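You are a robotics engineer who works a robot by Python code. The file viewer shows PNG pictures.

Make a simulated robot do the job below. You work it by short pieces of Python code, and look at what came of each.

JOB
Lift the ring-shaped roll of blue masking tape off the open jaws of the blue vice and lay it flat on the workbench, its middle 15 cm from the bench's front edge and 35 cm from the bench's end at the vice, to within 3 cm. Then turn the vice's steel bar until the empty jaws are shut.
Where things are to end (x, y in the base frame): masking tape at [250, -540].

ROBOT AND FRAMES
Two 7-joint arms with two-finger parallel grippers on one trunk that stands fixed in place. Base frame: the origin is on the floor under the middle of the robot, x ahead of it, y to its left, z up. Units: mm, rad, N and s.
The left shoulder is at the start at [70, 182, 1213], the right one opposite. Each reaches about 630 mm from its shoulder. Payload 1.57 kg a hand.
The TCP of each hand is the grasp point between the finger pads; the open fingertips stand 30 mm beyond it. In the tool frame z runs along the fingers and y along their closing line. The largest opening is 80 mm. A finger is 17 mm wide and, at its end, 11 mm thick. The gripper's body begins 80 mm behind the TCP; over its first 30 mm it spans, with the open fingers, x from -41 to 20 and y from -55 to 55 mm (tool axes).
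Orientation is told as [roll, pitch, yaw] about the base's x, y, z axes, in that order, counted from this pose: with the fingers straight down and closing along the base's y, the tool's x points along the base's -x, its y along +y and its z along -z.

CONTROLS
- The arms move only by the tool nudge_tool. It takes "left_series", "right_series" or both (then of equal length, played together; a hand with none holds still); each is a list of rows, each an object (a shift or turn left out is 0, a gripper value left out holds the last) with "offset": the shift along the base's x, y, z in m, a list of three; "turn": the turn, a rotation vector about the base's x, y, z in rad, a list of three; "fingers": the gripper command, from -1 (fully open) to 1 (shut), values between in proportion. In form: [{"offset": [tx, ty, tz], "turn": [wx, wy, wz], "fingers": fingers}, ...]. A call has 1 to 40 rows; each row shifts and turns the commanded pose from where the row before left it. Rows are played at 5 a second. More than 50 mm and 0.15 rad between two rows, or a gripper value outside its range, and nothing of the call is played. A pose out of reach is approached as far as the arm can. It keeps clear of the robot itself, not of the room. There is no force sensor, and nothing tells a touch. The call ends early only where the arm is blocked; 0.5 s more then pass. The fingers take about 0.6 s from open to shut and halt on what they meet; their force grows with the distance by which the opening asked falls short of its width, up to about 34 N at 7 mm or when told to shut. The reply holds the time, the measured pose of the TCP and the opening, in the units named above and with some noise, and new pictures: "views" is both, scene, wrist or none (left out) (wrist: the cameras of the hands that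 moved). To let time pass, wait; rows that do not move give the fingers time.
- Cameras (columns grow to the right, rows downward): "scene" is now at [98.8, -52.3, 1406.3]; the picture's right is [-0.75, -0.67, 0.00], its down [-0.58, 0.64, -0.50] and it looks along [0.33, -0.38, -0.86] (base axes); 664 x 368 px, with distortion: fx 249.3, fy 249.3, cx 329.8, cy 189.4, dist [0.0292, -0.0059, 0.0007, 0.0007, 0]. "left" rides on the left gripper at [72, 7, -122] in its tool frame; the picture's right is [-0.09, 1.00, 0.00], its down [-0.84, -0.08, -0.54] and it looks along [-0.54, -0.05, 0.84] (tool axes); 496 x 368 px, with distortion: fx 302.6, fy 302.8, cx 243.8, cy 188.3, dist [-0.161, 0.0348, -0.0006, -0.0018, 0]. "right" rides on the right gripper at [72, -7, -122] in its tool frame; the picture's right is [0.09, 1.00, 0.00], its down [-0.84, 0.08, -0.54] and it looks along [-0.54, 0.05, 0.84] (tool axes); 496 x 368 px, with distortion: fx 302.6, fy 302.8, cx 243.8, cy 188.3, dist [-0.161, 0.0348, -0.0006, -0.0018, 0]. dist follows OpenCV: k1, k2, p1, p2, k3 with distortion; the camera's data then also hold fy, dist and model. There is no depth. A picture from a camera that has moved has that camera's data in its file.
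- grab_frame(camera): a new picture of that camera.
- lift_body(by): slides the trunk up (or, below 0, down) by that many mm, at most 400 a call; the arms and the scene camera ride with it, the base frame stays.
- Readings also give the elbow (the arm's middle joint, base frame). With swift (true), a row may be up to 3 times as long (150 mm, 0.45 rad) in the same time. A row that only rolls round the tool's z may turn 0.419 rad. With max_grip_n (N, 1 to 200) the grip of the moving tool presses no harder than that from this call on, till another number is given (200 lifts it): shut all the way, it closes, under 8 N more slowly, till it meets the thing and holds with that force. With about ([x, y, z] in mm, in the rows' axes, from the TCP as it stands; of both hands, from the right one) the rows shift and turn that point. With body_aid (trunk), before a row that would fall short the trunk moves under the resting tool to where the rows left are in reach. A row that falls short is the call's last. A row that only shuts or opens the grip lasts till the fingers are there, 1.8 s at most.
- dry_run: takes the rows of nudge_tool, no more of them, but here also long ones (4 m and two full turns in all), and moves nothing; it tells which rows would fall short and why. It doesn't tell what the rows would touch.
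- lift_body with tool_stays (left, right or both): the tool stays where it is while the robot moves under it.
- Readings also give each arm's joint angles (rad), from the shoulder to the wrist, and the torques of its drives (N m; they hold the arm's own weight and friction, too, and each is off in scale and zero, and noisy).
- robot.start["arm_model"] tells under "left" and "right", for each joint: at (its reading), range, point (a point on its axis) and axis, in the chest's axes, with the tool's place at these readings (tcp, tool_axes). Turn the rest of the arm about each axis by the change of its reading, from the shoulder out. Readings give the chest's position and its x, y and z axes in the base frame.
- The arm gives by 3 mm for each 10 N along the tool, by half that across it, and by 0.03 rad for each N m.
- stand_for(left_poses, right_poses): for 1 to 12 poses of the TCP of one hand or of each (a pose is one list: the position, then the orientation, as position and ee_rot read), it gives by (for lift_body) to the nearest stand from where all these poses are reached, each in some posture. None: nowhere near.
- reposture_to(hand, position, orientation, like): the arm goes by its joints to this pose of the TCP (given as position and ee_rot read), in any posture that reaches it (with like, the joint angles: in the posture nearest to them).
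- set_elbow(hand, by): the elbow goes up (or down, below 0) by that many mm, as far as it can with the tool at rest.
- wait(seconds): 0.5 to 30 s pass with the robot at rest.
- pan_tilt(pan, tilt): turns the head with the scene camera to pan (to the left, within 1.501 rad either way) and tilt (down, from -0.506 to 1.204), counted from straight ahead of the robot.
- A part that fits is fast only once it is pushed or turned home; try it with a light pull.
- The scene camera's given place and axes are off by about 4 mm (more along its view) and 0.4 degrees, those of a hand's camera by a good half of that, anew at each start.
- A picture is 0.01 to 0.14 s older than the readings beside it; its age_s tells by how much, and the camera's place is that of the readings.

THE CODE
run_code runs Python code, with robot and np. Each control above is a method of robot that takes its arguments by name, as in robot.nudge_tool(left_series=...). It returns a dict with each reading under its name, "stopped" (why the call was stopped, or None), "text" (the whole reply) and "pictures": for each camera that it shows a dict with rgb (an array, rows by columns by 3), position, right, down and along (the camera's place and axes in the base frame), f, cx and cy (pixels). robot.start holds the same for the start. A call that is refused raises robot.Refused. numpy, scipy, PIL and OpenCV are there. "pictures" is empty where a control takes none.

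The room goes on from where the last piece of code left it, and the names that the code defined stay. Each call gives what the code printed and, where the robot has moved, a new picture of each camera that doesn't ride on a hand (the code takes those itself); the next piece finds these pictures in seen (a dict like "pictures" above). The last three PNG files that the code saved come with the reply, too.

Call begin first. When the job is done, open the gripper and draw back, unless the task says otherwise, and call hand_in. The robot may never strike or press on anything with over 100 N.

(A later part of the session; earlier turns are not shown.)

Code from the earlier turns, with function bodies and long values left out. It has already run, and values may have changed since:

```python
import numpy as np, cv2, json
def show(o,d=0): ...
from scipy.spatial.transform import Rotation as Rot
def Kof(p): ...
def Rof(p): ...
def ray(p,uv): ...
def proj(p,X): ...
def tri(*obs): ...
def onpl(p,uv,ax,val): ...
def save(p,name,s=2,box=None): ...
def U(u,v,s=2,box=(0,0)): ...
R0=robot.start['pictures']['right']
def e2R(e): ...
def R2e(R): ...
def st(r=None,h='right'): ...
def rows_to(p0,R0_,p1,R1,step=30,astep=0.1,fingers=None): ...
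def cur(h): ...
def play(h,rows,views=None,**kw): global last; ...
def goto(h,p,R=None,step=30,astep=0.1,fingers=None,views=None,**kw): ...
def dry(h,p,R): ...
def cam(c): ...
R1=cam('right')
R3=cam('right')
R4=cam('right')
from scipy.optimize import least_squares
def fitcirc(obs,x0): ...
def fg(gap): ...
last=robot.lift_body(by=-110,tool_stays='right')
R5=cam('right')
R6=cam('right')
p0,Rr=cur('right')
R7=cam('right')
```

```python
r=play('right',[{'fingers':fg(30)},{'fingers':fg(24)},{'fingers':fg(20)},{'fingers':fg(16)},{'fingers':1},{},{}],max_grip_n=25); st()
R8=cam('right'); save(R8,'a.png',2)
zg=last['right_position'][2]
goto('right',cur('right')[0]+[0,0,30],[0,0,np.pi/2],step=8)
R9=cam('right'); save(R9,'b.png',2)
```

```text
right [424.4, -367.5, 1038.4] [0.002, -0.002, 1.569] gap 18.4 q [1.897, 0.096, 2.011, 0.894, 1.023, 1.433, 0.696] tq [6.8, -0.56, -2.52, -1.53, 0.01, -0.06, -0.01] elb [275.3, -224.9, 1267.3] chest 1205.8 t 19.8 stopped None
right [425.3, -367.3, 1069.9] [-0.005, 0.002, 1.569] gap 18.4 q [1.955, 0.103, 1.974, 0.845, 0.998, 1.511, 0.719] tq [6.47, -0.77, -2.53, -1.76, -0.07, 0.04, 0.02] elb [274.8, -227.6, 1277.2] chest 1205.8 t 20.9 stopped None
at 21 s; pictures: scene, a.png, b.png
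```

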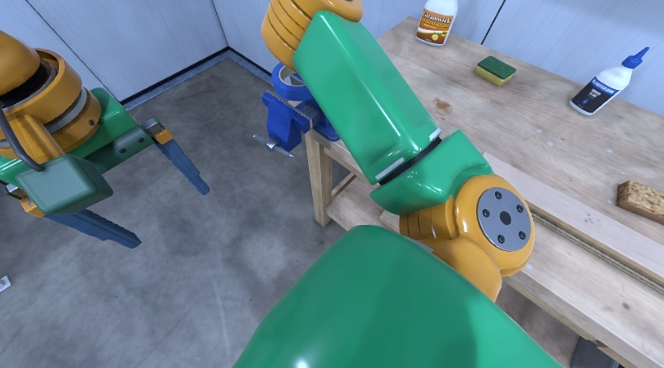

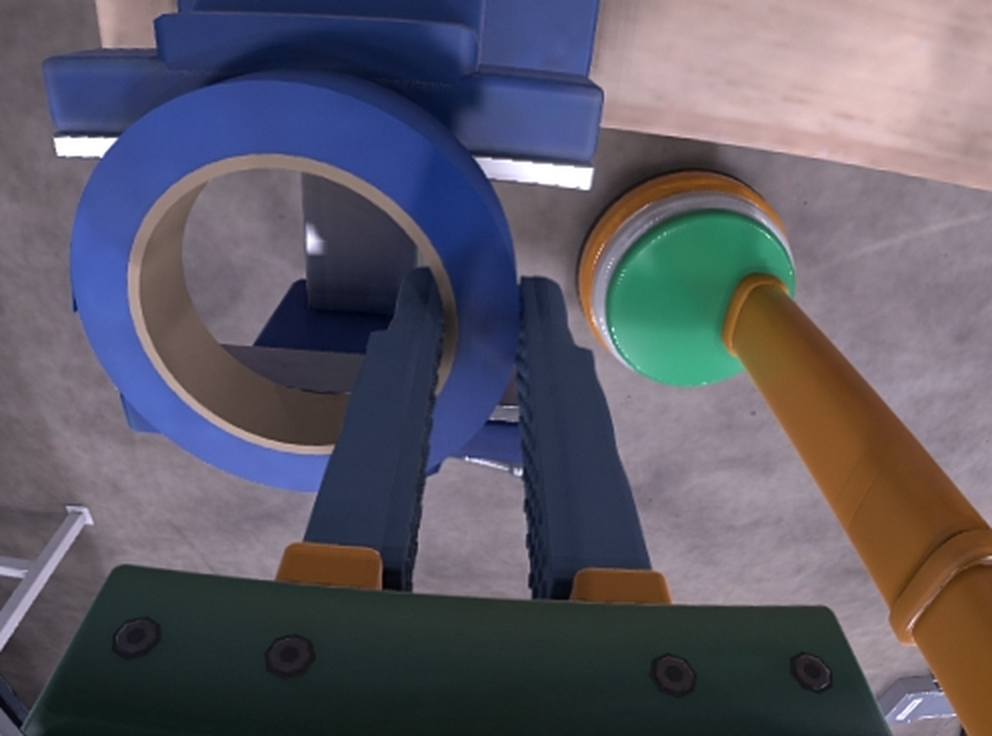

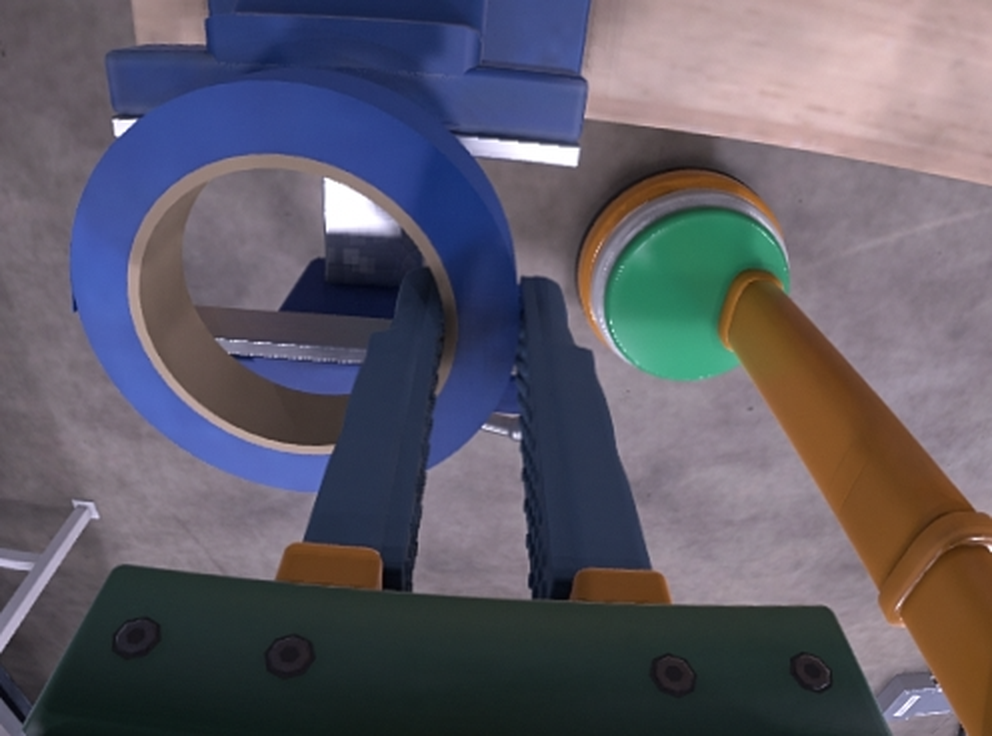

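```python
goto('right',[380,-400,1090],[0,0,np.pi/2],step=20)
goto('right',[203,-540,1080],[0,0,np.pi/2],step=25)
Ra=cam('right'); save(Ra,'a.png',2)
dry('right',[203,-540,910],[0,0,np.pi/2])
goto('right',[203,-540,980],[0,0,np.pi/2],step=20)
Rb=cam('right'); save(Rb,'b.png',2)
```

```text
right [379.4, -399.7, 1087.7] [0.006, -0.005, 1.569] gap 18.4 q [2.063, 0.127, 1.911, 1.042, 0.948, 1.508, 0.51] tq [6.15, -1.71, -2.32, -1.57, 0.0, -0.06, 0.03] elb [261.6, -230.7, 1299.8] chest 1205.7 t 22.2 stopped None
right [205.3, -539.2, 1080.9] [-0.004, 0.002, 1.569] gap 18.4 q [2.297, 0.66, 1.688, 1.044, 0.787, 1.405, -0.028] tq [2.78, -3.67, -2.29, -1.95, -0.02, 0.04, 0.02] elb [190.9, -331.9, 1307.8] chest 1205.1 t 24.7 stopped None
every row is in reach
right [200.4, -541.6, 979.8] [-0.005, 0.002, 1.569] gap 18.4 q [2.07, 0.773, 1.951, 1.136, 0.881, 1.119, -0.103] tq [2.96, -3.19, -2.2, -2.22, -0.03, 0.06, 0.01] elb [198.0, -350.8, 1265.0] chest 1205.1 t 26.5 stopped None
at 27 s; pictures: scene, a.png, b.png
```

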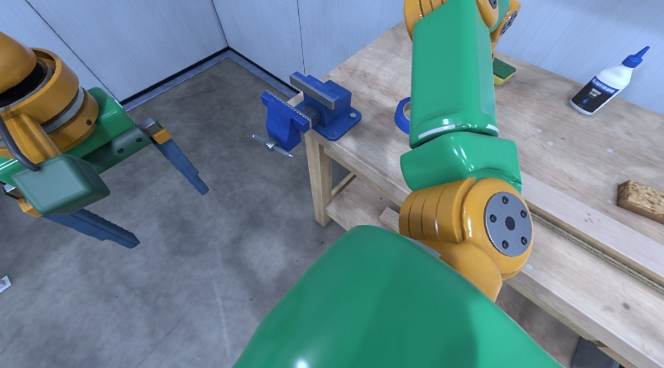

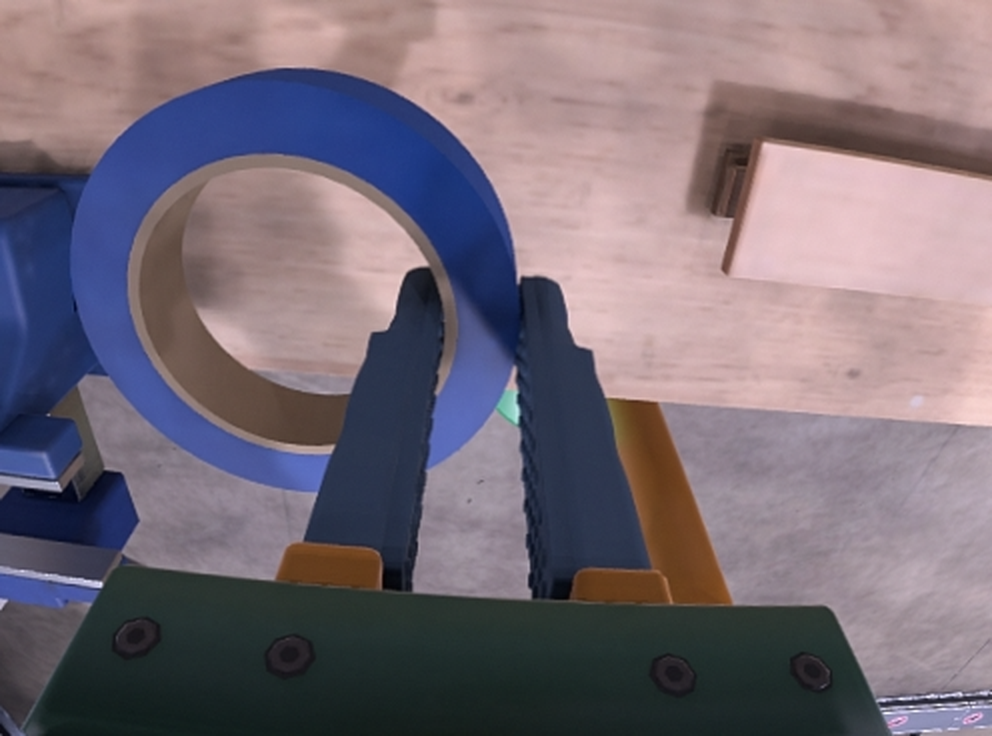

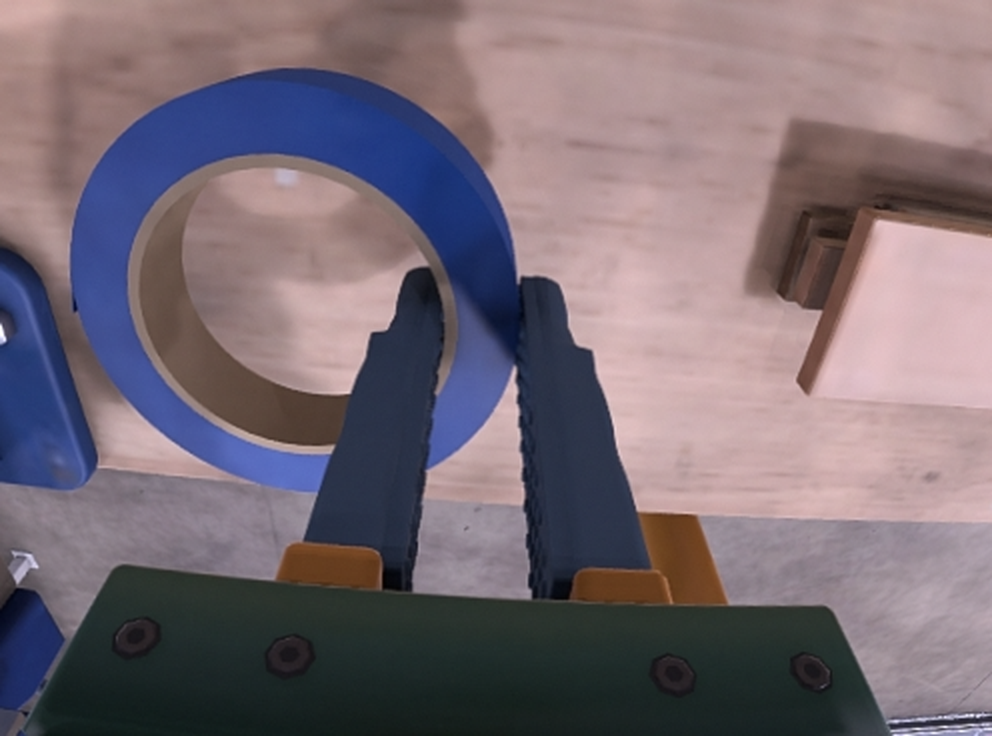

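```python
print('spot',tri((R0,U(226,71)),(R1,U(430,230)),(Rb,U(287,177))))
print('knot',tri((Ra,U(853,373)),(Rb,U(931,477))))
print('board corner',tri((Ra,U(730,275)),(Rb,U(810,396))))
goto('right',[203,-540,930],[0,0,np.pi/2],step=12)
for i in range(3):
    play('right',[{'offset':[0,0,-0.003]},{}]); st()
Rc=cam('right'); save(Rc,'a.png',2)
```

```text
spot (array([ 273.8, -553.9,  882.7]), [1.4, 0.4, 1.5])
knot (array([ -47.4, -433.6,  883.2]), [0.1, 0.1])
board corner (array([  83.7, -510. ,  933.8]), [0.2, 0.2])
right [202.4, -538.9, 930.1] [0.001, -0.002, 1.578] gap 18.4 q [1.899, 0.836, 2.136, 1.089, 0.913, 1.012, -0.101] tq [3.66, -2.39, -2.49, -1.59, 0.0, 0.0, 0.01] elb [198.1, -354.3, 1235.9] chest 1205.1 t 28.0 stopped None
right [202.7, -537.7, 926.0] [0.001, -0.002, 1.578] gap 18.4 q [1.881, 0.843, 2.152, 1.077, 0.913, 1.009, -0.096] tq [2.99, -2.36, -2.07, -1.49, 0.03, -0.11, 0.05] elb [198.4, -358.2, 1233.8] chest 1205.1 t 28.9 stopped None
right [202.7, -538.3, 923.8] [0.001, -0.002, 1.578] gap 18.4 q [1.869, 0.848, 2.164, 1.07, 0.915, 1.004, -0.094] tq [3.2, -1.89, -2.21, -2.01, 0.01, 0.01, 0.0] elb [196.0, -359.5, 1232.8] chest 1205.1 t 29.7 stopped None
right [202.7, -539.4, 921.7] [0.001, -0.002, 1.578] gap 18.4 q [1.859, 0.852, 2.173, 1.063, 0.916, 1.002, -0.093] tq [3.61, -1.62, -2.18, -1.52, 0.06, -0.1, -0.07] elb [200.1, -359.5, 1232.7] chest 1205.1 t 30.2 stopped None
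at 30 s; pictures: scene, a.png
```

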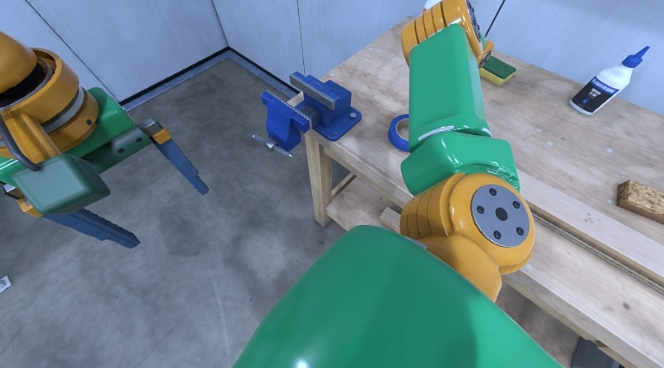

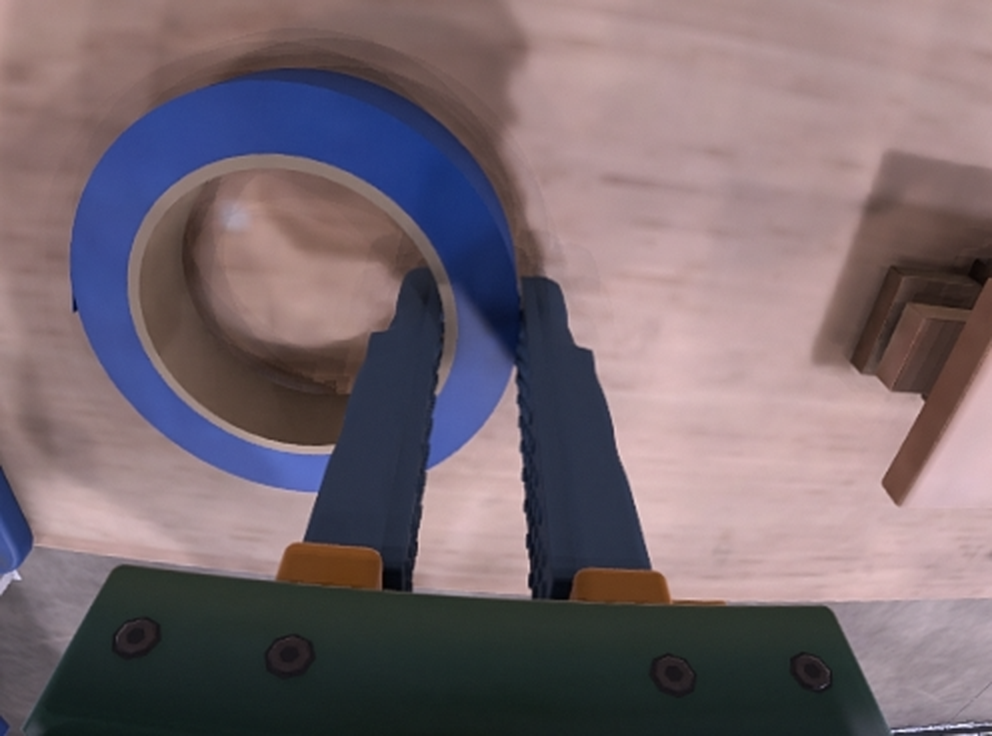

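```python
for i in range(3):
    play('right',[{'offset':[0,0,-0.002]},{},{}]); st()
Rc=cam('right'); save(Rc,'a.png',2)
```

```text
right [203.6, -539.3, 918.6] [0.001, -0.002, 1.578] gap 18.4 q [1.847, 0.857, 2.187, 1.058, 0.918, 0.997, -0.093] tq [3.89, -1.95, -2.5, -1.37, 0.04, -0.09, -0.06] elb [197.4, -359.7, 1228.2] chest 1205.1 t 30.9 stopped None
right [202.8, -539.1, 917.2] [0.001, -0.002, 1.578] gap 18.4 q [1.84, 0.859, 2.194, 1.056, 0.92, 0.991, -0.093] tq [3.29, -1.48, -2.15, -1.52, 0.03, -0.02, -0.02] elb [195.1, -357.9, 1227.6] chest 1205.1 t 31.6 stopped None
right [204.2, -539.6, 914.3] [0.001, -0.002, 1.578] gap 18.4 q [1.826, 0.866, 2.204, 1.04, 0.918, 0.993, -0.086] tq [3.75, -1.99, -2.24, -1.2, 0.08, -0.11, -0.06] elb [199.6, -363.1, 1225.9] chest 1205.1 t 32.3 stopped None
at 32 s; pictures: scene, a.png
```

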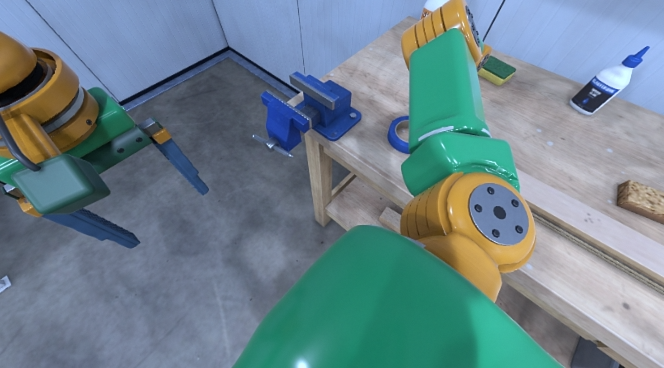

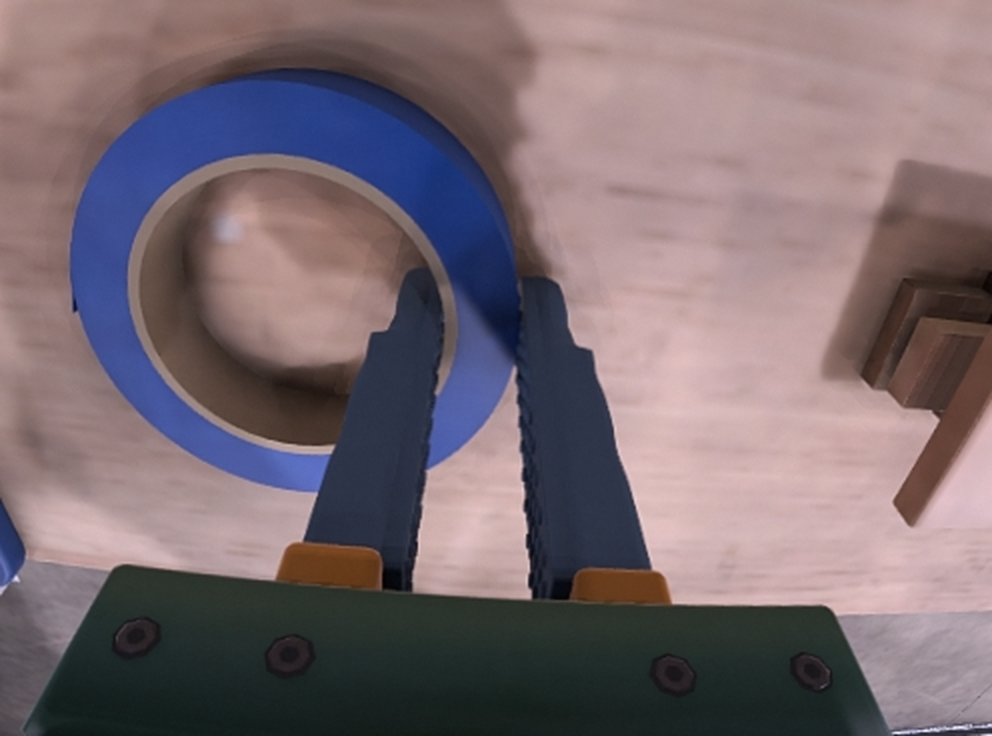

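```python
for i in range(4):
    play('right',[{'offset':[0,0,-0.0015]},{},{}]); st()
    tq=last['right_joint torques']
    if tq[0]<2.5 or tq[1]>-0.7: break
Rc=cam('right'); save(Rc,'a.png',2)
```

```text
right [203.9, -538.3, 913.5] [0.001, -0.002, 1.578] gap 18.4 q [1.826, 0.862, 2.208, 1.049, 0.922, 0.986, -0.091] tq [3.46, -1.09, -2.2, -1.48, 0.0, -0.05, -0.01] elb [197.1, -360.8, 1226.8] chest 1205.1 t 33.0 stopped None
right [203.1, -537.9, 912.9] [0.002, -0.003, 1.577] gap 18.4 q [1.82, 0.864, 2.213, 1.045, 0.922, 0.986, -0.087] tq [2.43, -1.06, -1.42, -1.52, -0.16, 0.05, -0.02] elb [198.8, -358.2, 1223.4] chest 1205.2 t 33.7 stopped None
at 34 s; pictures: scene, a.png
```

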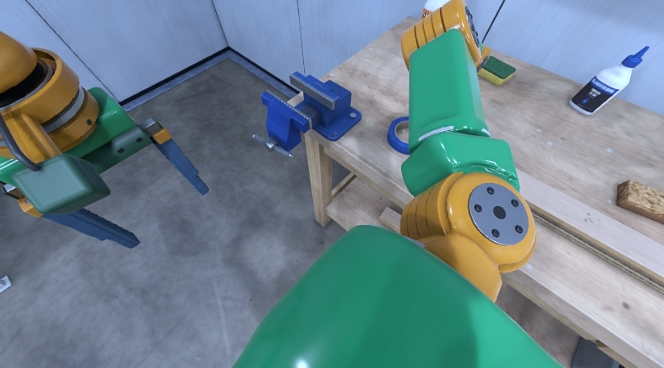

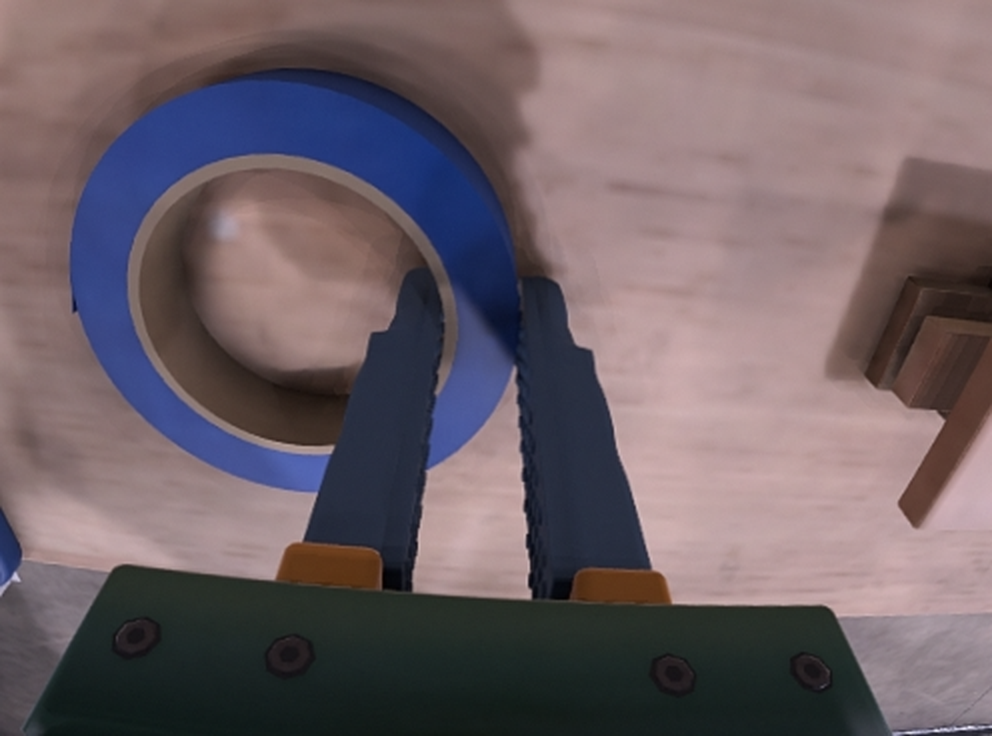

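```python
play('right',[{'fingers':fg(24)},{'fingers':fg(34)},{'fingers':fg(46)},{},{}]); st()
goto('right',[203,-539,980],[0,0,np.pi/2],step=12)
Rd=cam('right'); save(Rd,'a.png',2)
goto('right',[230,-520,1090],[0,0,np.pi/2],step=25)
Re=cam('right'); save(Re,'b.png',2)
```

```text
right [204.2, -538.7, 912.3] [0.01, -0.001, 1.576] gap 46.3 q [1.808, 0.859, 2.215, 1.037, 0.918, 0.99, -0.073] tq [3.37, -1.37, -2.02, -1.35, -0.03, -0.05, -0.02] elb [197.8, -358.6, 1222.4] chest 1205.1 t 35.7 stopped None
right [201.8, -538.7, 980.0] [-0.007, 0.006, 1.568] gap 46.3 q [2.093, 0.763, 1.969, 1.162, 0.855, 1.089, -0.093] tq [2.65, -2.62, -2.43, -1.79, -0.06, -0.03, -0.01] elb [200.0, -349.7, 1272.8] chest 1205.9 t 37.4 stopped None
right [229.9, -520.3, 1088.4] [0.003, 0.0, 1.567] gap 46.3 q [2.279, 0.559, 1.733, 1.093, 0.78, 1.41, 0.038] tq [3.32, -3.55, -2.21, -1.95, -0.04, 0.0, -0.03] elb [205.1, -314.3, 1316.2] chest 1205.9 t 39.0 stopped None
at 39 s; pictures: scene, a.png, b.png
```

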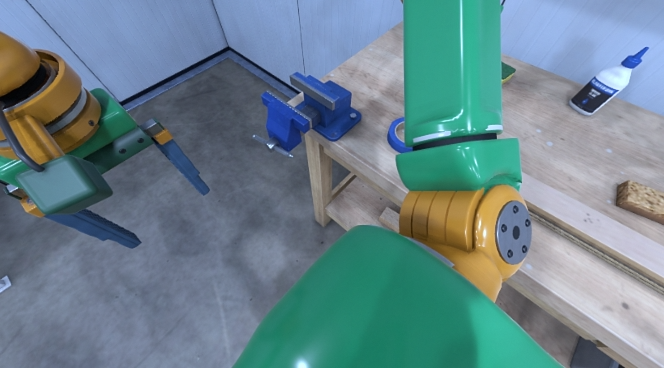

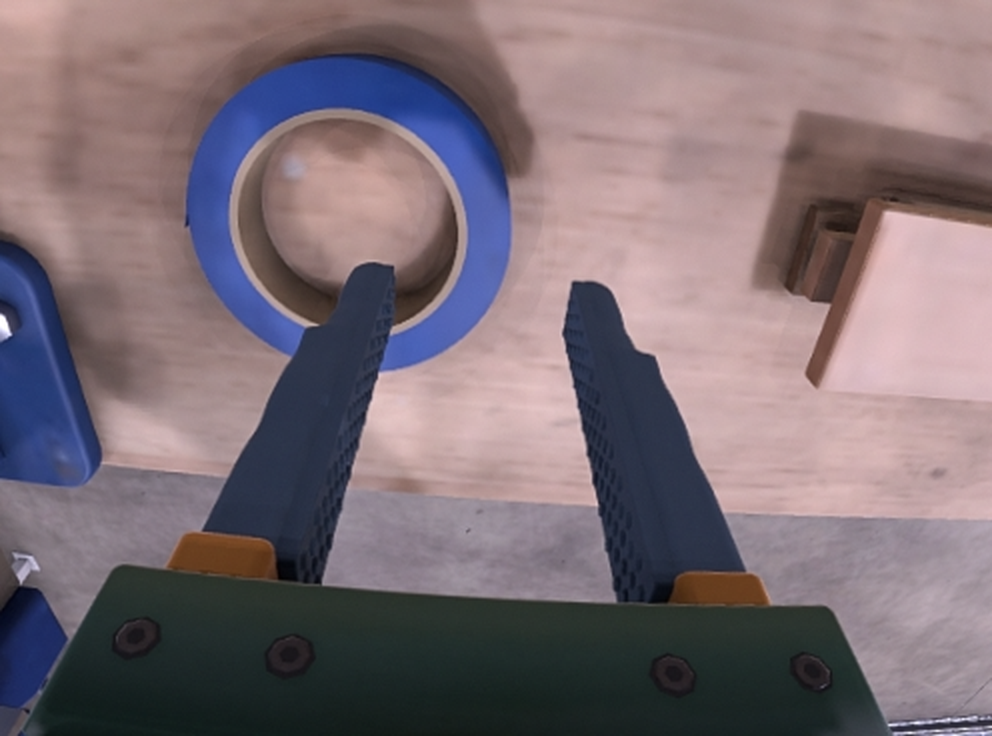

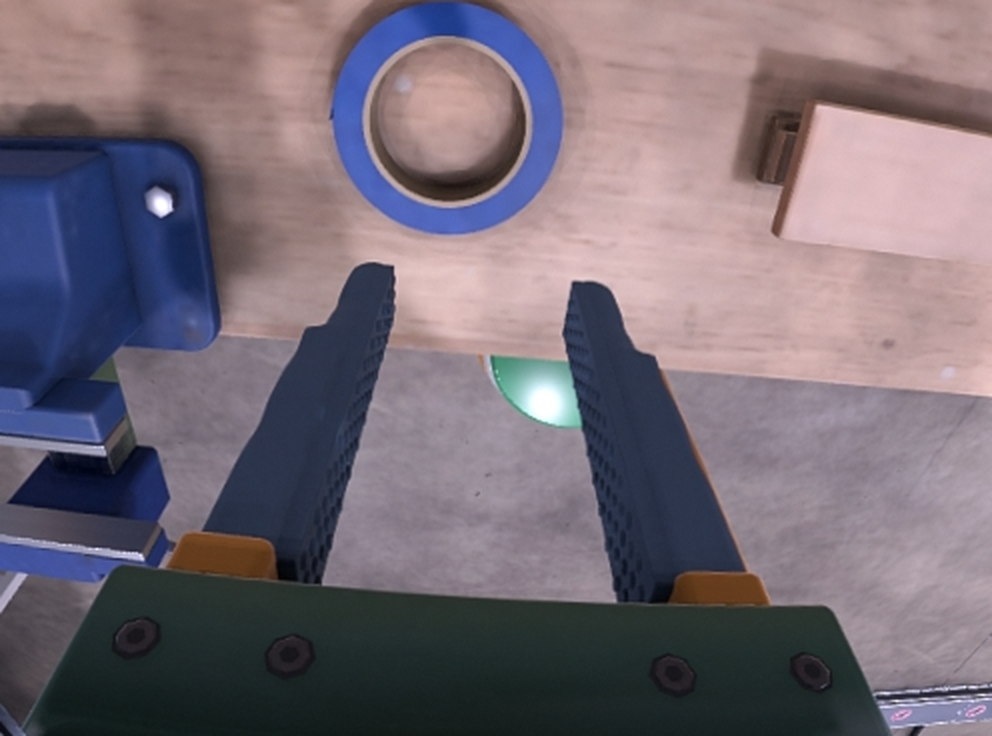

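```python
o2=[(Rd,U(*a)) for a in [(230,212),(467,232),(340,108)]]+[(Re,U(*a)) for a in [(362,118),(532,122),(445,36),(445,207)]]
fitcirc(o2,[250,-540,905,41])
goto('right',[330,-300,1110],[0,0,0],fingers=-1,astep=0.13)
dry('right',[340,-262,1020],[0,-0.3,0])
goto('right',[340,-262,1020],[0,-0.3,0])
Rf=cam('right'); save(Rf,'a.png',3)
```

```text
[ 252.5 -539.1  903.2   41.2] [-0.1 -0.  -0.3  0.3  0.2  0.  -0.2]
right [330.4, -300.8, 1110.2] [-0.001, -0.002, 0.005] gap 79.9 q [2.429, -0.325, 2.119, 1.745, 0.787, 1.306, 2.054] tq [5.0, -0.21, -2.55, -2.13, -0.05, 0.05, -0.03] elb [217.9, -130.2, 1359.2] chest 1205.6 t 43.0 stopped None
every row is in reach
right [339.9, -263.2, 1021.1] [-0.001, -0.295, -0.003] gap 79.9 q [2.55, -0.216, 2.562, 2.26, 1.374, 0.581, 1.562] tq [4.08, -0.28, -1.52, -1.5, 0.07, 0.01, 0.02] elb [205.3, -150.1, 1372.3] chest 1206.0 t 45.3 stopped None
at 45 s; pictures: scene, a.png
```

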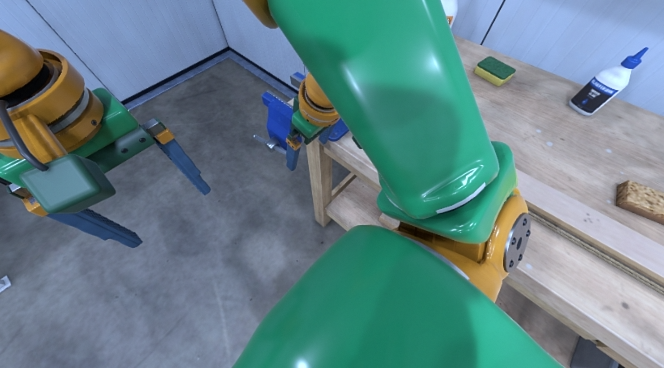

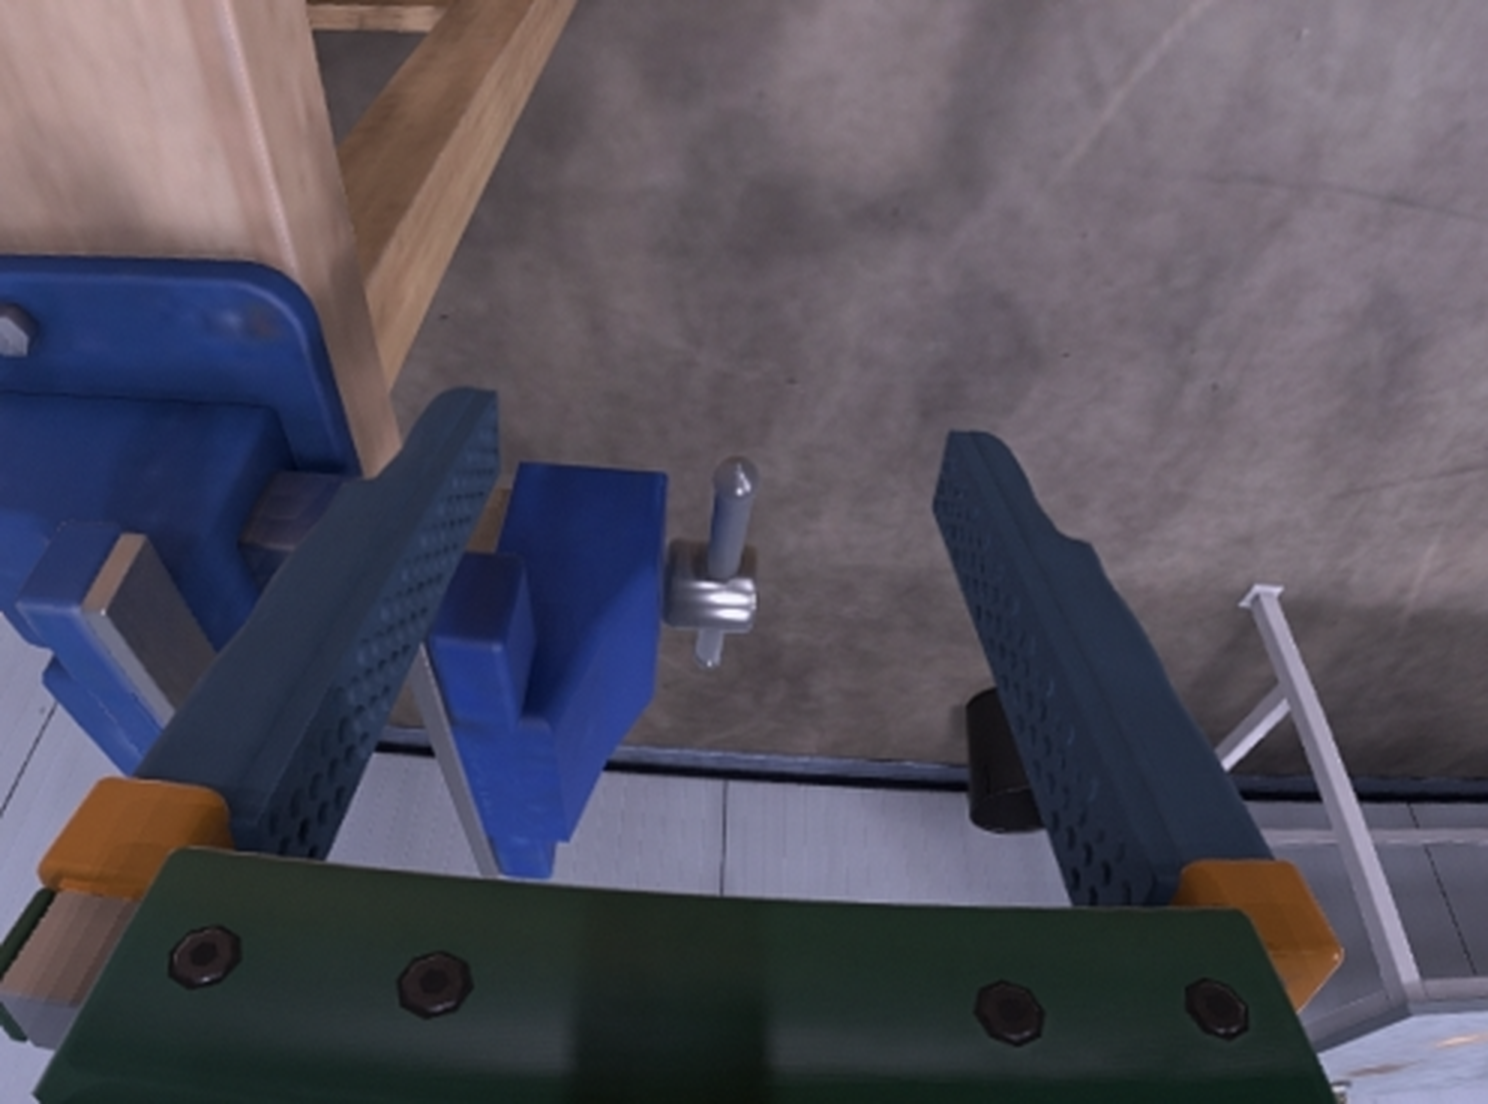

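```python
print('near ball',tri((Rf,U(736,478,3)),(R3,U(608,195)),(R4,U(1042,275,3)),(R5,U(678,47)),(R7,U(520,470))))
print('far ball',tri((Rf,U(708,658,3)),(R3,U(560,383)),(R4,U(935,563,3))))
print('hub end',tri((Rf,U(754,592,3)),(R3,U(603,303)),(R5,U(662,210))))
print('face low near corner',onpl(Rf,U(667,474,3),0,430),onpl(Rf,U(667,474,3),0,440))
print('face top near corner',tri((Rf,U(662,612,3)),(R4,U(964,378,3)),(R5,U(611,135))))
print('face top far corner',tri((Rf,U(654,697,3)),(R5,U(590,280)),(R3,U(545,372))))
print('jaw top near',tri((Rf,U(553,730,3)),(R5,U(576,160)),(R3,U(530,296))))
print('fixed jaw top inner near',tri((Rf,U(103,612,3)),(R7,U(590,195)),(R9,U(578,166))))
AM=robot.start['arm_model']
def fk(h,q,all=False):
    m=AM[h];T=np.eye(4);pts=[];axs=[]
    for i in range(7):
        a=np.array(m['axis'][i]);a/=np.linalg.norm(a);p=np.array(m['point'][i])
        pts.append(T[:3,:3]@p+T[:3,3]);axs.append(T[:3,:3]@a)
        R=Rot.from_rotvec(a*(q[i]-m['at'][i])).as_matrix();D=np.eye(4);D[:3,:3]=R;D[:3,3]=p-R@p;T=T@D
    P=T[:3,:3]@np.array(m['tcp'])+T[:3,3];R=T[:3,:3]@np.array(m['tool_axes']).T
    return (P,R,np.array(pts),np.array(axs)) if all else (P,R)
P,R=fk('right',last['right_joint angles']);CA=np.array(last['chest axes']).T
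print(CA@P+last['chest position'],last['right_position'],R2e(CA@R))
```

```text
near ball (array([ 397.7, -257.7,  949.5]), [1.8, 2.3, 1.8, 1.0, 3.4])
far ball (array([ 539.3, -258. ,  907.1]), [0.6, 0.7, 1.0])
hub end (array([ 467.6, -245.5,  929.2]), [1.7, 0.8, 2.5])
face low near corner [ 430.  -277.8  914.6] [ 440.  -278.2  904.4]
face top near corner (array([ 431.5, -278.8,  964.4]), [3.8, 2.1, 1.7])
face top far corner (array([ 499.6, -277. ,  952.8]), [1.4, 3.0, 3.8])
jaw top near (array([ 433.4, -299. , 1004. ]), [0.6, 0.2, 0.6])
fixed jaw top inner near (array([ 400. , -399.8, 1003.9]), [2.2, 1.4, 0.8])
[ 336.28011256 -260.03985017 1021.46623581] [339.9, -263.2, 1021.1] [ 3.57417963e-05 -2.99125568e-01 -2.92143980e-03]
at 45 s; pictures: none, as the robot has not moved
```

```python
HX,HZ=468.5,928.0
def toolR(a,tilt,roll=0):
    d=np.array([np.sin(a)*np.cos(tilt),-np.cos(a)*np.cos(tilt),-np.sin(tilt)])
    x=np.array([0,0,1.])-d*d[2];x/=np.linalg.norm(x);y=np.cross(d,x)
    return np.array([x,y,d]).T@Rot.from_rotvec([0,0,roll]).as_matrix()
def tipxy(phi,r): # phi: 0 = top, grows clockwise seen from the front (top -> -x -> bottom -> +x)
    return HX-r*np.sin(phi),HZ+r*np.cos(phi)
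def crankpose(phi,ytip,R,r=55):
    x,z=tipxy(phi,r); return np.array([x,ytip,z])-30*R[:,2]
lim=np.array(AM['right']['range'])
def ik(P,R,cz,q0,h='right'):
    Pc=P-np.array([5.0,-4,cz])
    def res(q):
        p,r=fk(h,q);return np.r_[(p-Pc)/100,Rot.from_matrix(r@R.T).as_rotvec(),0.003*(q-q0)]
    s=least_squares(res,np.clip(q0,lim[:,0]+.06,lim[:,1]-.06),bounds=(lim[:,0]+.05,lim[:,1]-.05))
    return s.x,np.linalg.norm(s.fun[:6])
for a,t in [(20,0),(25,0),(20,15),(30,0),(25,15)]:
    R=toolR(np.radians(a),np.radians(t))
    poses=[list(crankpose(ph,y,R))+list(R2e(R)) for y in (-270,-338) for ph in np.arange(4)*np.pi/2]
    try: print(a,t,robot.stand_for(right_poses=poses)['text'])
    except Exception as e: print(a,t,e)
rng=np.random.default_rng(0)
R=toolR(np.radians(25),np.radians(5))
for cz in (950,1030,1100):
    for k in range(6):
        q,e=ik(crankpose(0,-270,R),R,cz,rng.uniform(lim[:,0],lim[:,1]))
        if e<2e-3: print(cz,q.round(2),(fk('right',q,True)[2][3]+[5,-4,cz]).round())
```

```text
solution.py:74: UserWarning: Gimbal lock detected. Setting third angle to zero since it is not possible to uniquely determine all angles.
20 0 by: None
25 0 by: None
20 15 by: None
30 0 by: None
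25 15 by: None
950 [ 1.06 -0.06 -0.55  1.58  1.96  1.96  0.66] [ 271. -160.  861.]
950 [ 2.3   0.12 -2.35  1.58 -1.96  1.96  2.15] [ 245. -194. 1085.]
950 [ 0.94 -0.35 -0.23  1.58 -1.51 -1.63 -2.56] [ 249. -104.  848.]
1030 [ 0.65 -0.35 -0.24  1.6  -1.57 -1.53 -2.33] [ 213. -104.  883.]
1030 [ 0.83  0.02 -0.64  1.6  -1.16 -1.96 -2.24] [ 246. -175.  896.]
1030 [ 0.83  0.02 -0.64  1.6  -1.16 -1.96 -2.24] [ 246. -175.  896.]
1030 [ 0.83  0.02 -0.64  1.6  -1.16 -1.96 -2.24] [ 246. -175.  896.]
1030 [ 2.1   0.05 -2.45  1.6  -1.96  1.93  2.41] [ 269. -182. 1126.]
1100 [ 0.7   0.07 -0.74  1.5  -1.09 -1.95 -1.96] [ 226. -185.  944.]
at 45 s; pictures: scene
```

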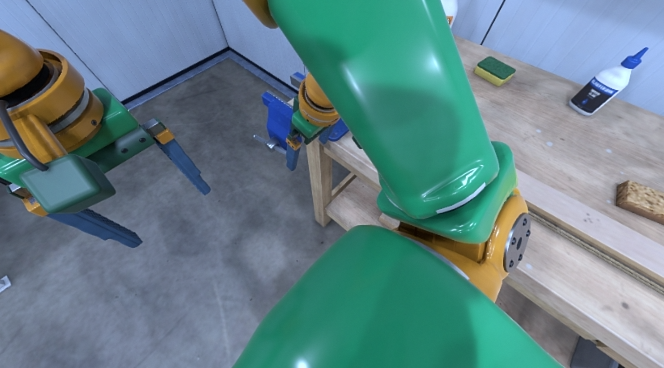

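```python
r=robot.pan_tilt(pan=0.7,tilt=0.8); save(r['pictures']['scene'],'a.png',2)
r=robot.pan_tilt(pan=-1.5,tilt=1.0); save(r['pictures']['scene'],'b.png',2)
last=robot.pan_tilt(pan=-0.5,tilt=0.8)
```

```text
at 51 s; pictures: scene, a.png, b.png
```

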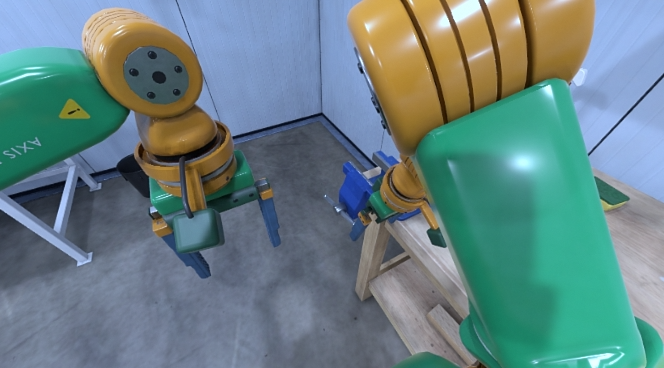

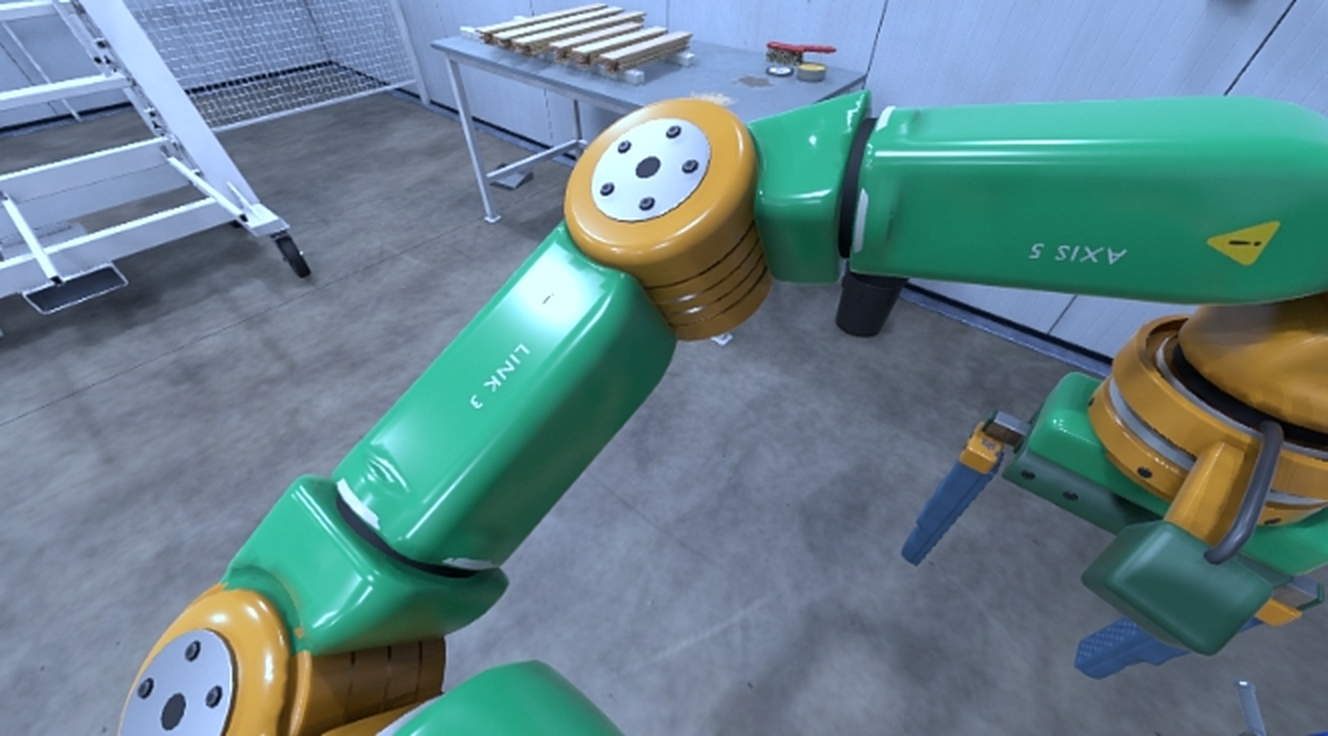

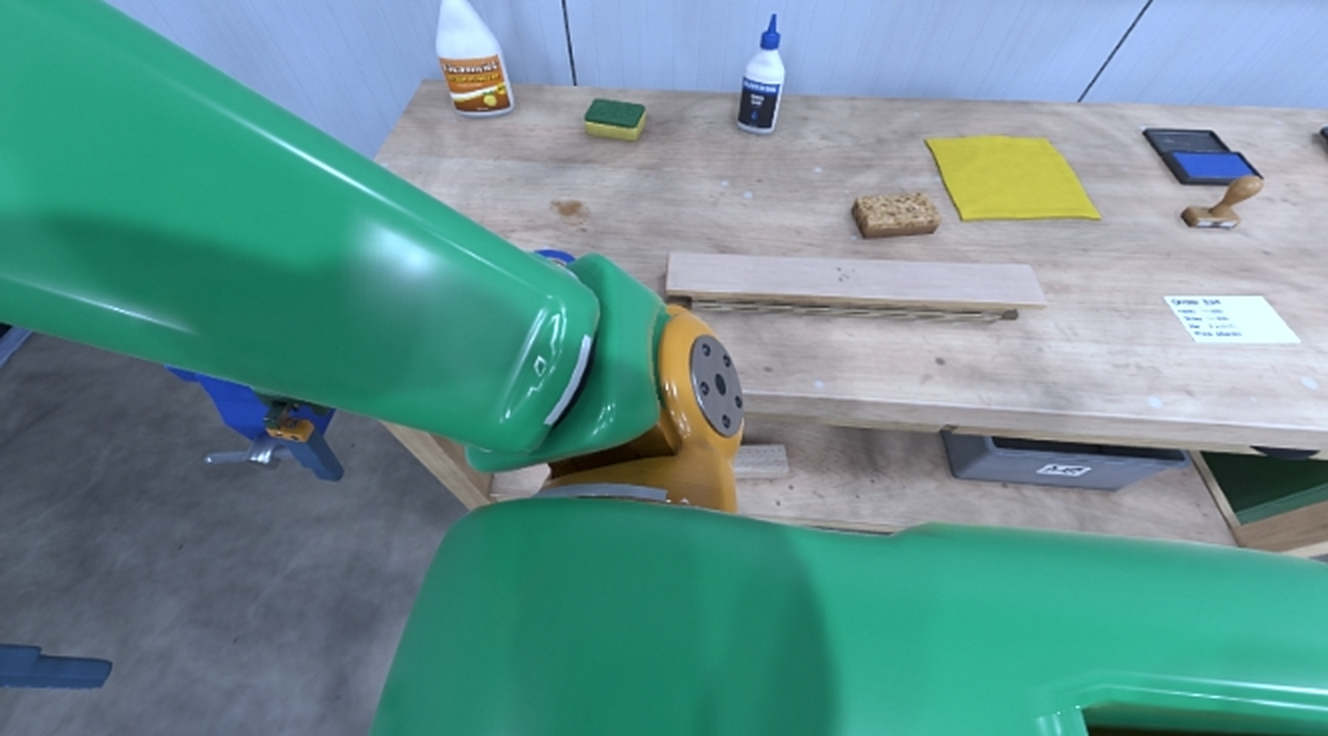

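```python
import warnings; warnings.filterwarnings('ignore')
goto('left',[320,250,1146],[0,0,0],step=35)
for a,t in [(20,0),(25,0),(20,15),(30,0),(25,15),(30,15),(35,0),(35,15),(25,25),(40,10)]:
    R=toolR(np.radians(a),np.radians(t))
    poses=[[float(v) for v in list(crankpose(ph,y,R))+list(R2e(R))] for y in (-270,-338) for ph in np.arange(4)*np.pi/2]
    try: print(a,t,robot.stand_for(right_poses=poses)['text'],[robot.stand_for(right_poses=[p])['text'][4:] for p in poses])
    except Exception as e: print(a,t,e)
```

```text
left [319.8, 253.1, 1144.4] [-0.007, 0.002, 0.005] gap 80.1 q [2.178, 1.089, -1.655, 1.789, -1.176, 1.944, -2.372] tq [4.64, -3.07, 2.76, -1.33, 0.03, 0.12, 0.07] elb [170.3, 362.0, 1273.2] chest 1205.5 t 53.5 stopped None
20 0 by: -300.0 ['-200.0', '-200.0', '-300.0', '-300.0', '-200.0', '-300.0', '-300.0', '-300.0']
25 0 by: -300.0 ['-200.0', '-200.0', '-300.0', '-300.0', '-100.0', '-300.0', '-200.0', '-300.0']
20 15 by: -200.0 ['-100.0', '-100.0', '-300.0', '-200.0', '-100.0', '-100.0', '-200.0', '-200.0']
30 0 by: -300.0 ['-100.0', '-200.0', '-200.0', '-300.0', '-100.0', '-100.0', '-200.0', '-300.0']
25 15 by: -200.0 ['-100.0', '-100.0', '-200.0', '-200.0', '-100.0', '0.0', '-200.0', '-200.0']
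30 15 by: -200.0 ['-100.0', '0.0', '-200.0', '-200.0', '0.0', '0.0', '-100.0', '-200.0']
35 0 by: -200.0 ['-100.0', '-100.0', '-200.0', '-300.0', '-100.0', '-100.0', '-200.0', '-200.0']
35 15 by: -200.0 ['0.0', '0.0', '-100.0', '-200.0', '0.0', '0.0', '-100.0', '-100.0']
25 25 by: -200.0 ['-100.0', '0.0', '-200.0', '-200.0', '0.0', '0.0', '-100.0', '-200.0']
40 10 by: -100.0 ['0.0', '0.0', '-100.0', '-200.0', '0.0', '0.0', '-100.0', '-100.0']
at 53 s; pictures: scene
```

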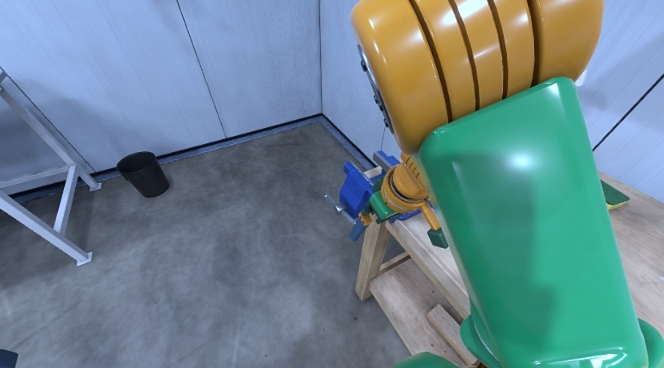

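```python
def ik2(P,R,cz,q0,h='right'):
    Pc=P-np.array([5.0,-4,cz])
    def res(q):
        p,r=fk(h,q)
        m=np.minimum(q-lim[:,0],lim[:,1]-q)
        return np.r_[(p-Pc)/10,10*Rot.from_matrix(r@R.T).as_rotvec(),0.003*(q-q0),0.1*np.maximum(0,0.5-m)]
    s=least_squares(res,np.clip(q0,lim[:,0]+.02,lim[:,1]-.02),bounds=(lim[:,0]+.01,lim[:,1]-.01),max_nfev=60)
    return s.x,np.linalg.norm(s.fun[:6])
for a,t,cz in [(22,0,930),(25,0,930),(22,10,970),(22,15,990),(25,10,970),(28,0,930)]:
    R=toolR(np.radians(a),np.radians(t))
    for seed in ([0.94,-0.2,-0.4,1.5,-1.5,-1.7,-2.5],[2.1,-.1,-2.4,1.5,1.4,-1.8,-0.9],[2.1,-0.1,2.4,1.3,-1.5,1.7,1.5]):
        q=np.array(seed);Q=[];E=[]
        for y in (-270,-338):
            for ph in np.arange(6)*np.pi/3:
                q,e=ik2(crankpose(ph,y,R),R,cz,q);Q.append(q);E.append(e)
        Q=np.array(Q)
        print(a,t,cz,'err',round(max(E),3),'min',Q.min(0).round(2),'max',Q.max(0).round(2))
```

```text
22 0 930 err 0.0 min [ 0.54 -0.21 -0.48  1.1  -1.57 -1.77 -2.68] max [ 1.13  0.01 -0.28  1.97 -1.22 -1.59 -2.04]
22 0 930 err 0.36 min [ 1.83 -0.04 -2.56  1.1   0.64 -2.   -1.22] max [ 2.43  0.34 -2.23  1.97  1.42 -1.91 -0.53]
22 0 930 err 6.651 min [ 1.37 -0.39 -0.88  0.04 -0.91  1.63  1.39] max [ 1.76 -0.18  2.56  0.04  2.37  2.    1.74]
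25 0 930 err 0.0 min [ 0.51 -0.19 -0.5   1.23 -1.54 -1.76 -2.72] max [ 1.08  0.04 -0.29  2.05 -1.18 -1.56 -2.1 ]
25 0 930 err 0.377 min [ 1.88 -0.03 -2.56  1.23  0.62 -2.   -1.19] max [ 2.47  0.39 -2.24  2.05  1.4  -1.9  -0.5 ]
25 0 930 err 7.184 min [ 1.36 -0.39 -0.89  0.04 -0.89  1.63  1.38] max [ 1.76 -0.18  2.56  0.04  2.38  2.    1.75]
22 10 970 err 0.0 min [ 0.53 -0.27 -0.42  1.11 -1.51 -1.84 -2.69] max [ 1.12 -0.02 -0.2   1.97 -1.15 -1.63 -2.03]
22 10 970 err 0.0 min [ 1.83  0.02 -2.5   1.11  0.79 -1.94 -1.18] max [ 2.4   0.37 -2.22  1.97  1.48 -1.84 -0.52]
22 10 970 err 6.098 min [ 1.41 -0.39  2.07  0.04 -0.81  1.26  1.38] max [ 2.05 -0.21  2.56  0.83 -0.26  2.    1.95]
22 15 990 err 0.0 min [ 0.53 -0.3  -0.38  1.1  -1.48 -1.86 -2.7 ] max [ 1.11 -0.04 -0.16  1.96 -1.1  -1.64 -2.03]
22 15 990 err 0.0 min [ 1.83  0.07 -2.45  1.1   0.84 -1.92 -1.18] max [ 2.37  0.42 -2.2   1.97  1.5  -1.8  -0.52]
22 15 990 err 5.959 min [ 1.4  -0.39  2.06  0.04 -0.69  1.19  1.36] max [ 2.12 -0.2   2.56  0.93 -0.16  2.    1.9 ]
25 10 970 err 0.0 min [ 0.49 -0.25 -0.44  1.23 -1.47 -1.83 -2.73] max [ 1.06  0.   -0.21  2.04 -1.11 -1.6  -2.1 ]
25 10 970 err 0.0 min [ 1.88  0.04 -2.51  1.23  0.76 -1.94 -1.16] max [ 2.43  0.42 -2.22  2.04  1.46 -1.83 -0.49]
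25 10 970 err 6.614 min [ 1.4  -0.39  2.07  0.04 -0.88  1.23  1.36] max [ 2.09 -0.21  2.56  0.87 -0.24  2.    1.95]
28 0 930 err 0.001 min [ 0.47 -0.17 -0.51  1.35 -1.5  -1.75 -2.75] max [ 1.03  0.07 -0.29  2.12 -1.13 -1.53 -2.16]
28 0 930 err 0.423 min [ 1.9  -0.02 -2.56  1.35  0.57 -2.   -1.18] max [ 2.5   0.44 -2.23  2.12  1.37 -1.89 -0.46]
28 0 930 err 7.716 min [ 1.35 -0.39 -0.9   0.04 -0.88  1.62  1.37] max [ 1.77 -0.18  2.56  0.04  2.38  2.    1.76]
at 53 s; pictures: none, as the robot has not moved
```

```python
RC=toolR(np.radians(20),0)
q,e=ik2(np.array([410,-185,990.]),RC,930,np.array([0.94,-0.2,-0.4,1.5,-1.5,-1.7,-2.5]));print(q.round(2),e,R2e(RC), np.abs(e2R(R2e(RC))-RC).max())
goto('right',[380,-220,1150],[0,-0.5,0],fingers=1,max_grip_n=200)
try:
    last=robot.reposture_to(hand='right',position=[410,-185,1265],orientation=[float(v) for v in R2e(RC)],like=[float(v) for v in q]); st()
except robot.Refused as ex: print('refused',ex)
```

```text
[ 1.   -0.39 -0.51  1.51 -1.65 -1.9  -2.59] 0.0005378508373842946 [-1.91986218  1.57079633  0.        ] 3.3306690738754696e-16
right [353.4, -248.0, 1063.1] [-0.007, -0.363, -0.001] gap 0.0 q [2.686, -0.335, 2.552, 2.248, 1.244, 0.67, 1.756] tq [3.91, 0.43, -1.95, -2.14, 0.12, -0.01, -0.01] elb [176.1, -123.4, 1387.3] chest 1206.6 t 54.4 stopped None
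right [409.4, -185.8, 1265.7] [0.888, 1.569, 2.81] gap 0.0 q [2.457, -0.187, -2.41, 1.545, 1.515, -2.028, -0.913] tq [5.31, 1.51, 0.17, -2.08, -0.6, -0.59, -0.05] elb [219.2, -127.6, 1359.1] chest 1204.5 t 67.2 stopped None
at 67 s; pictures: scene
```

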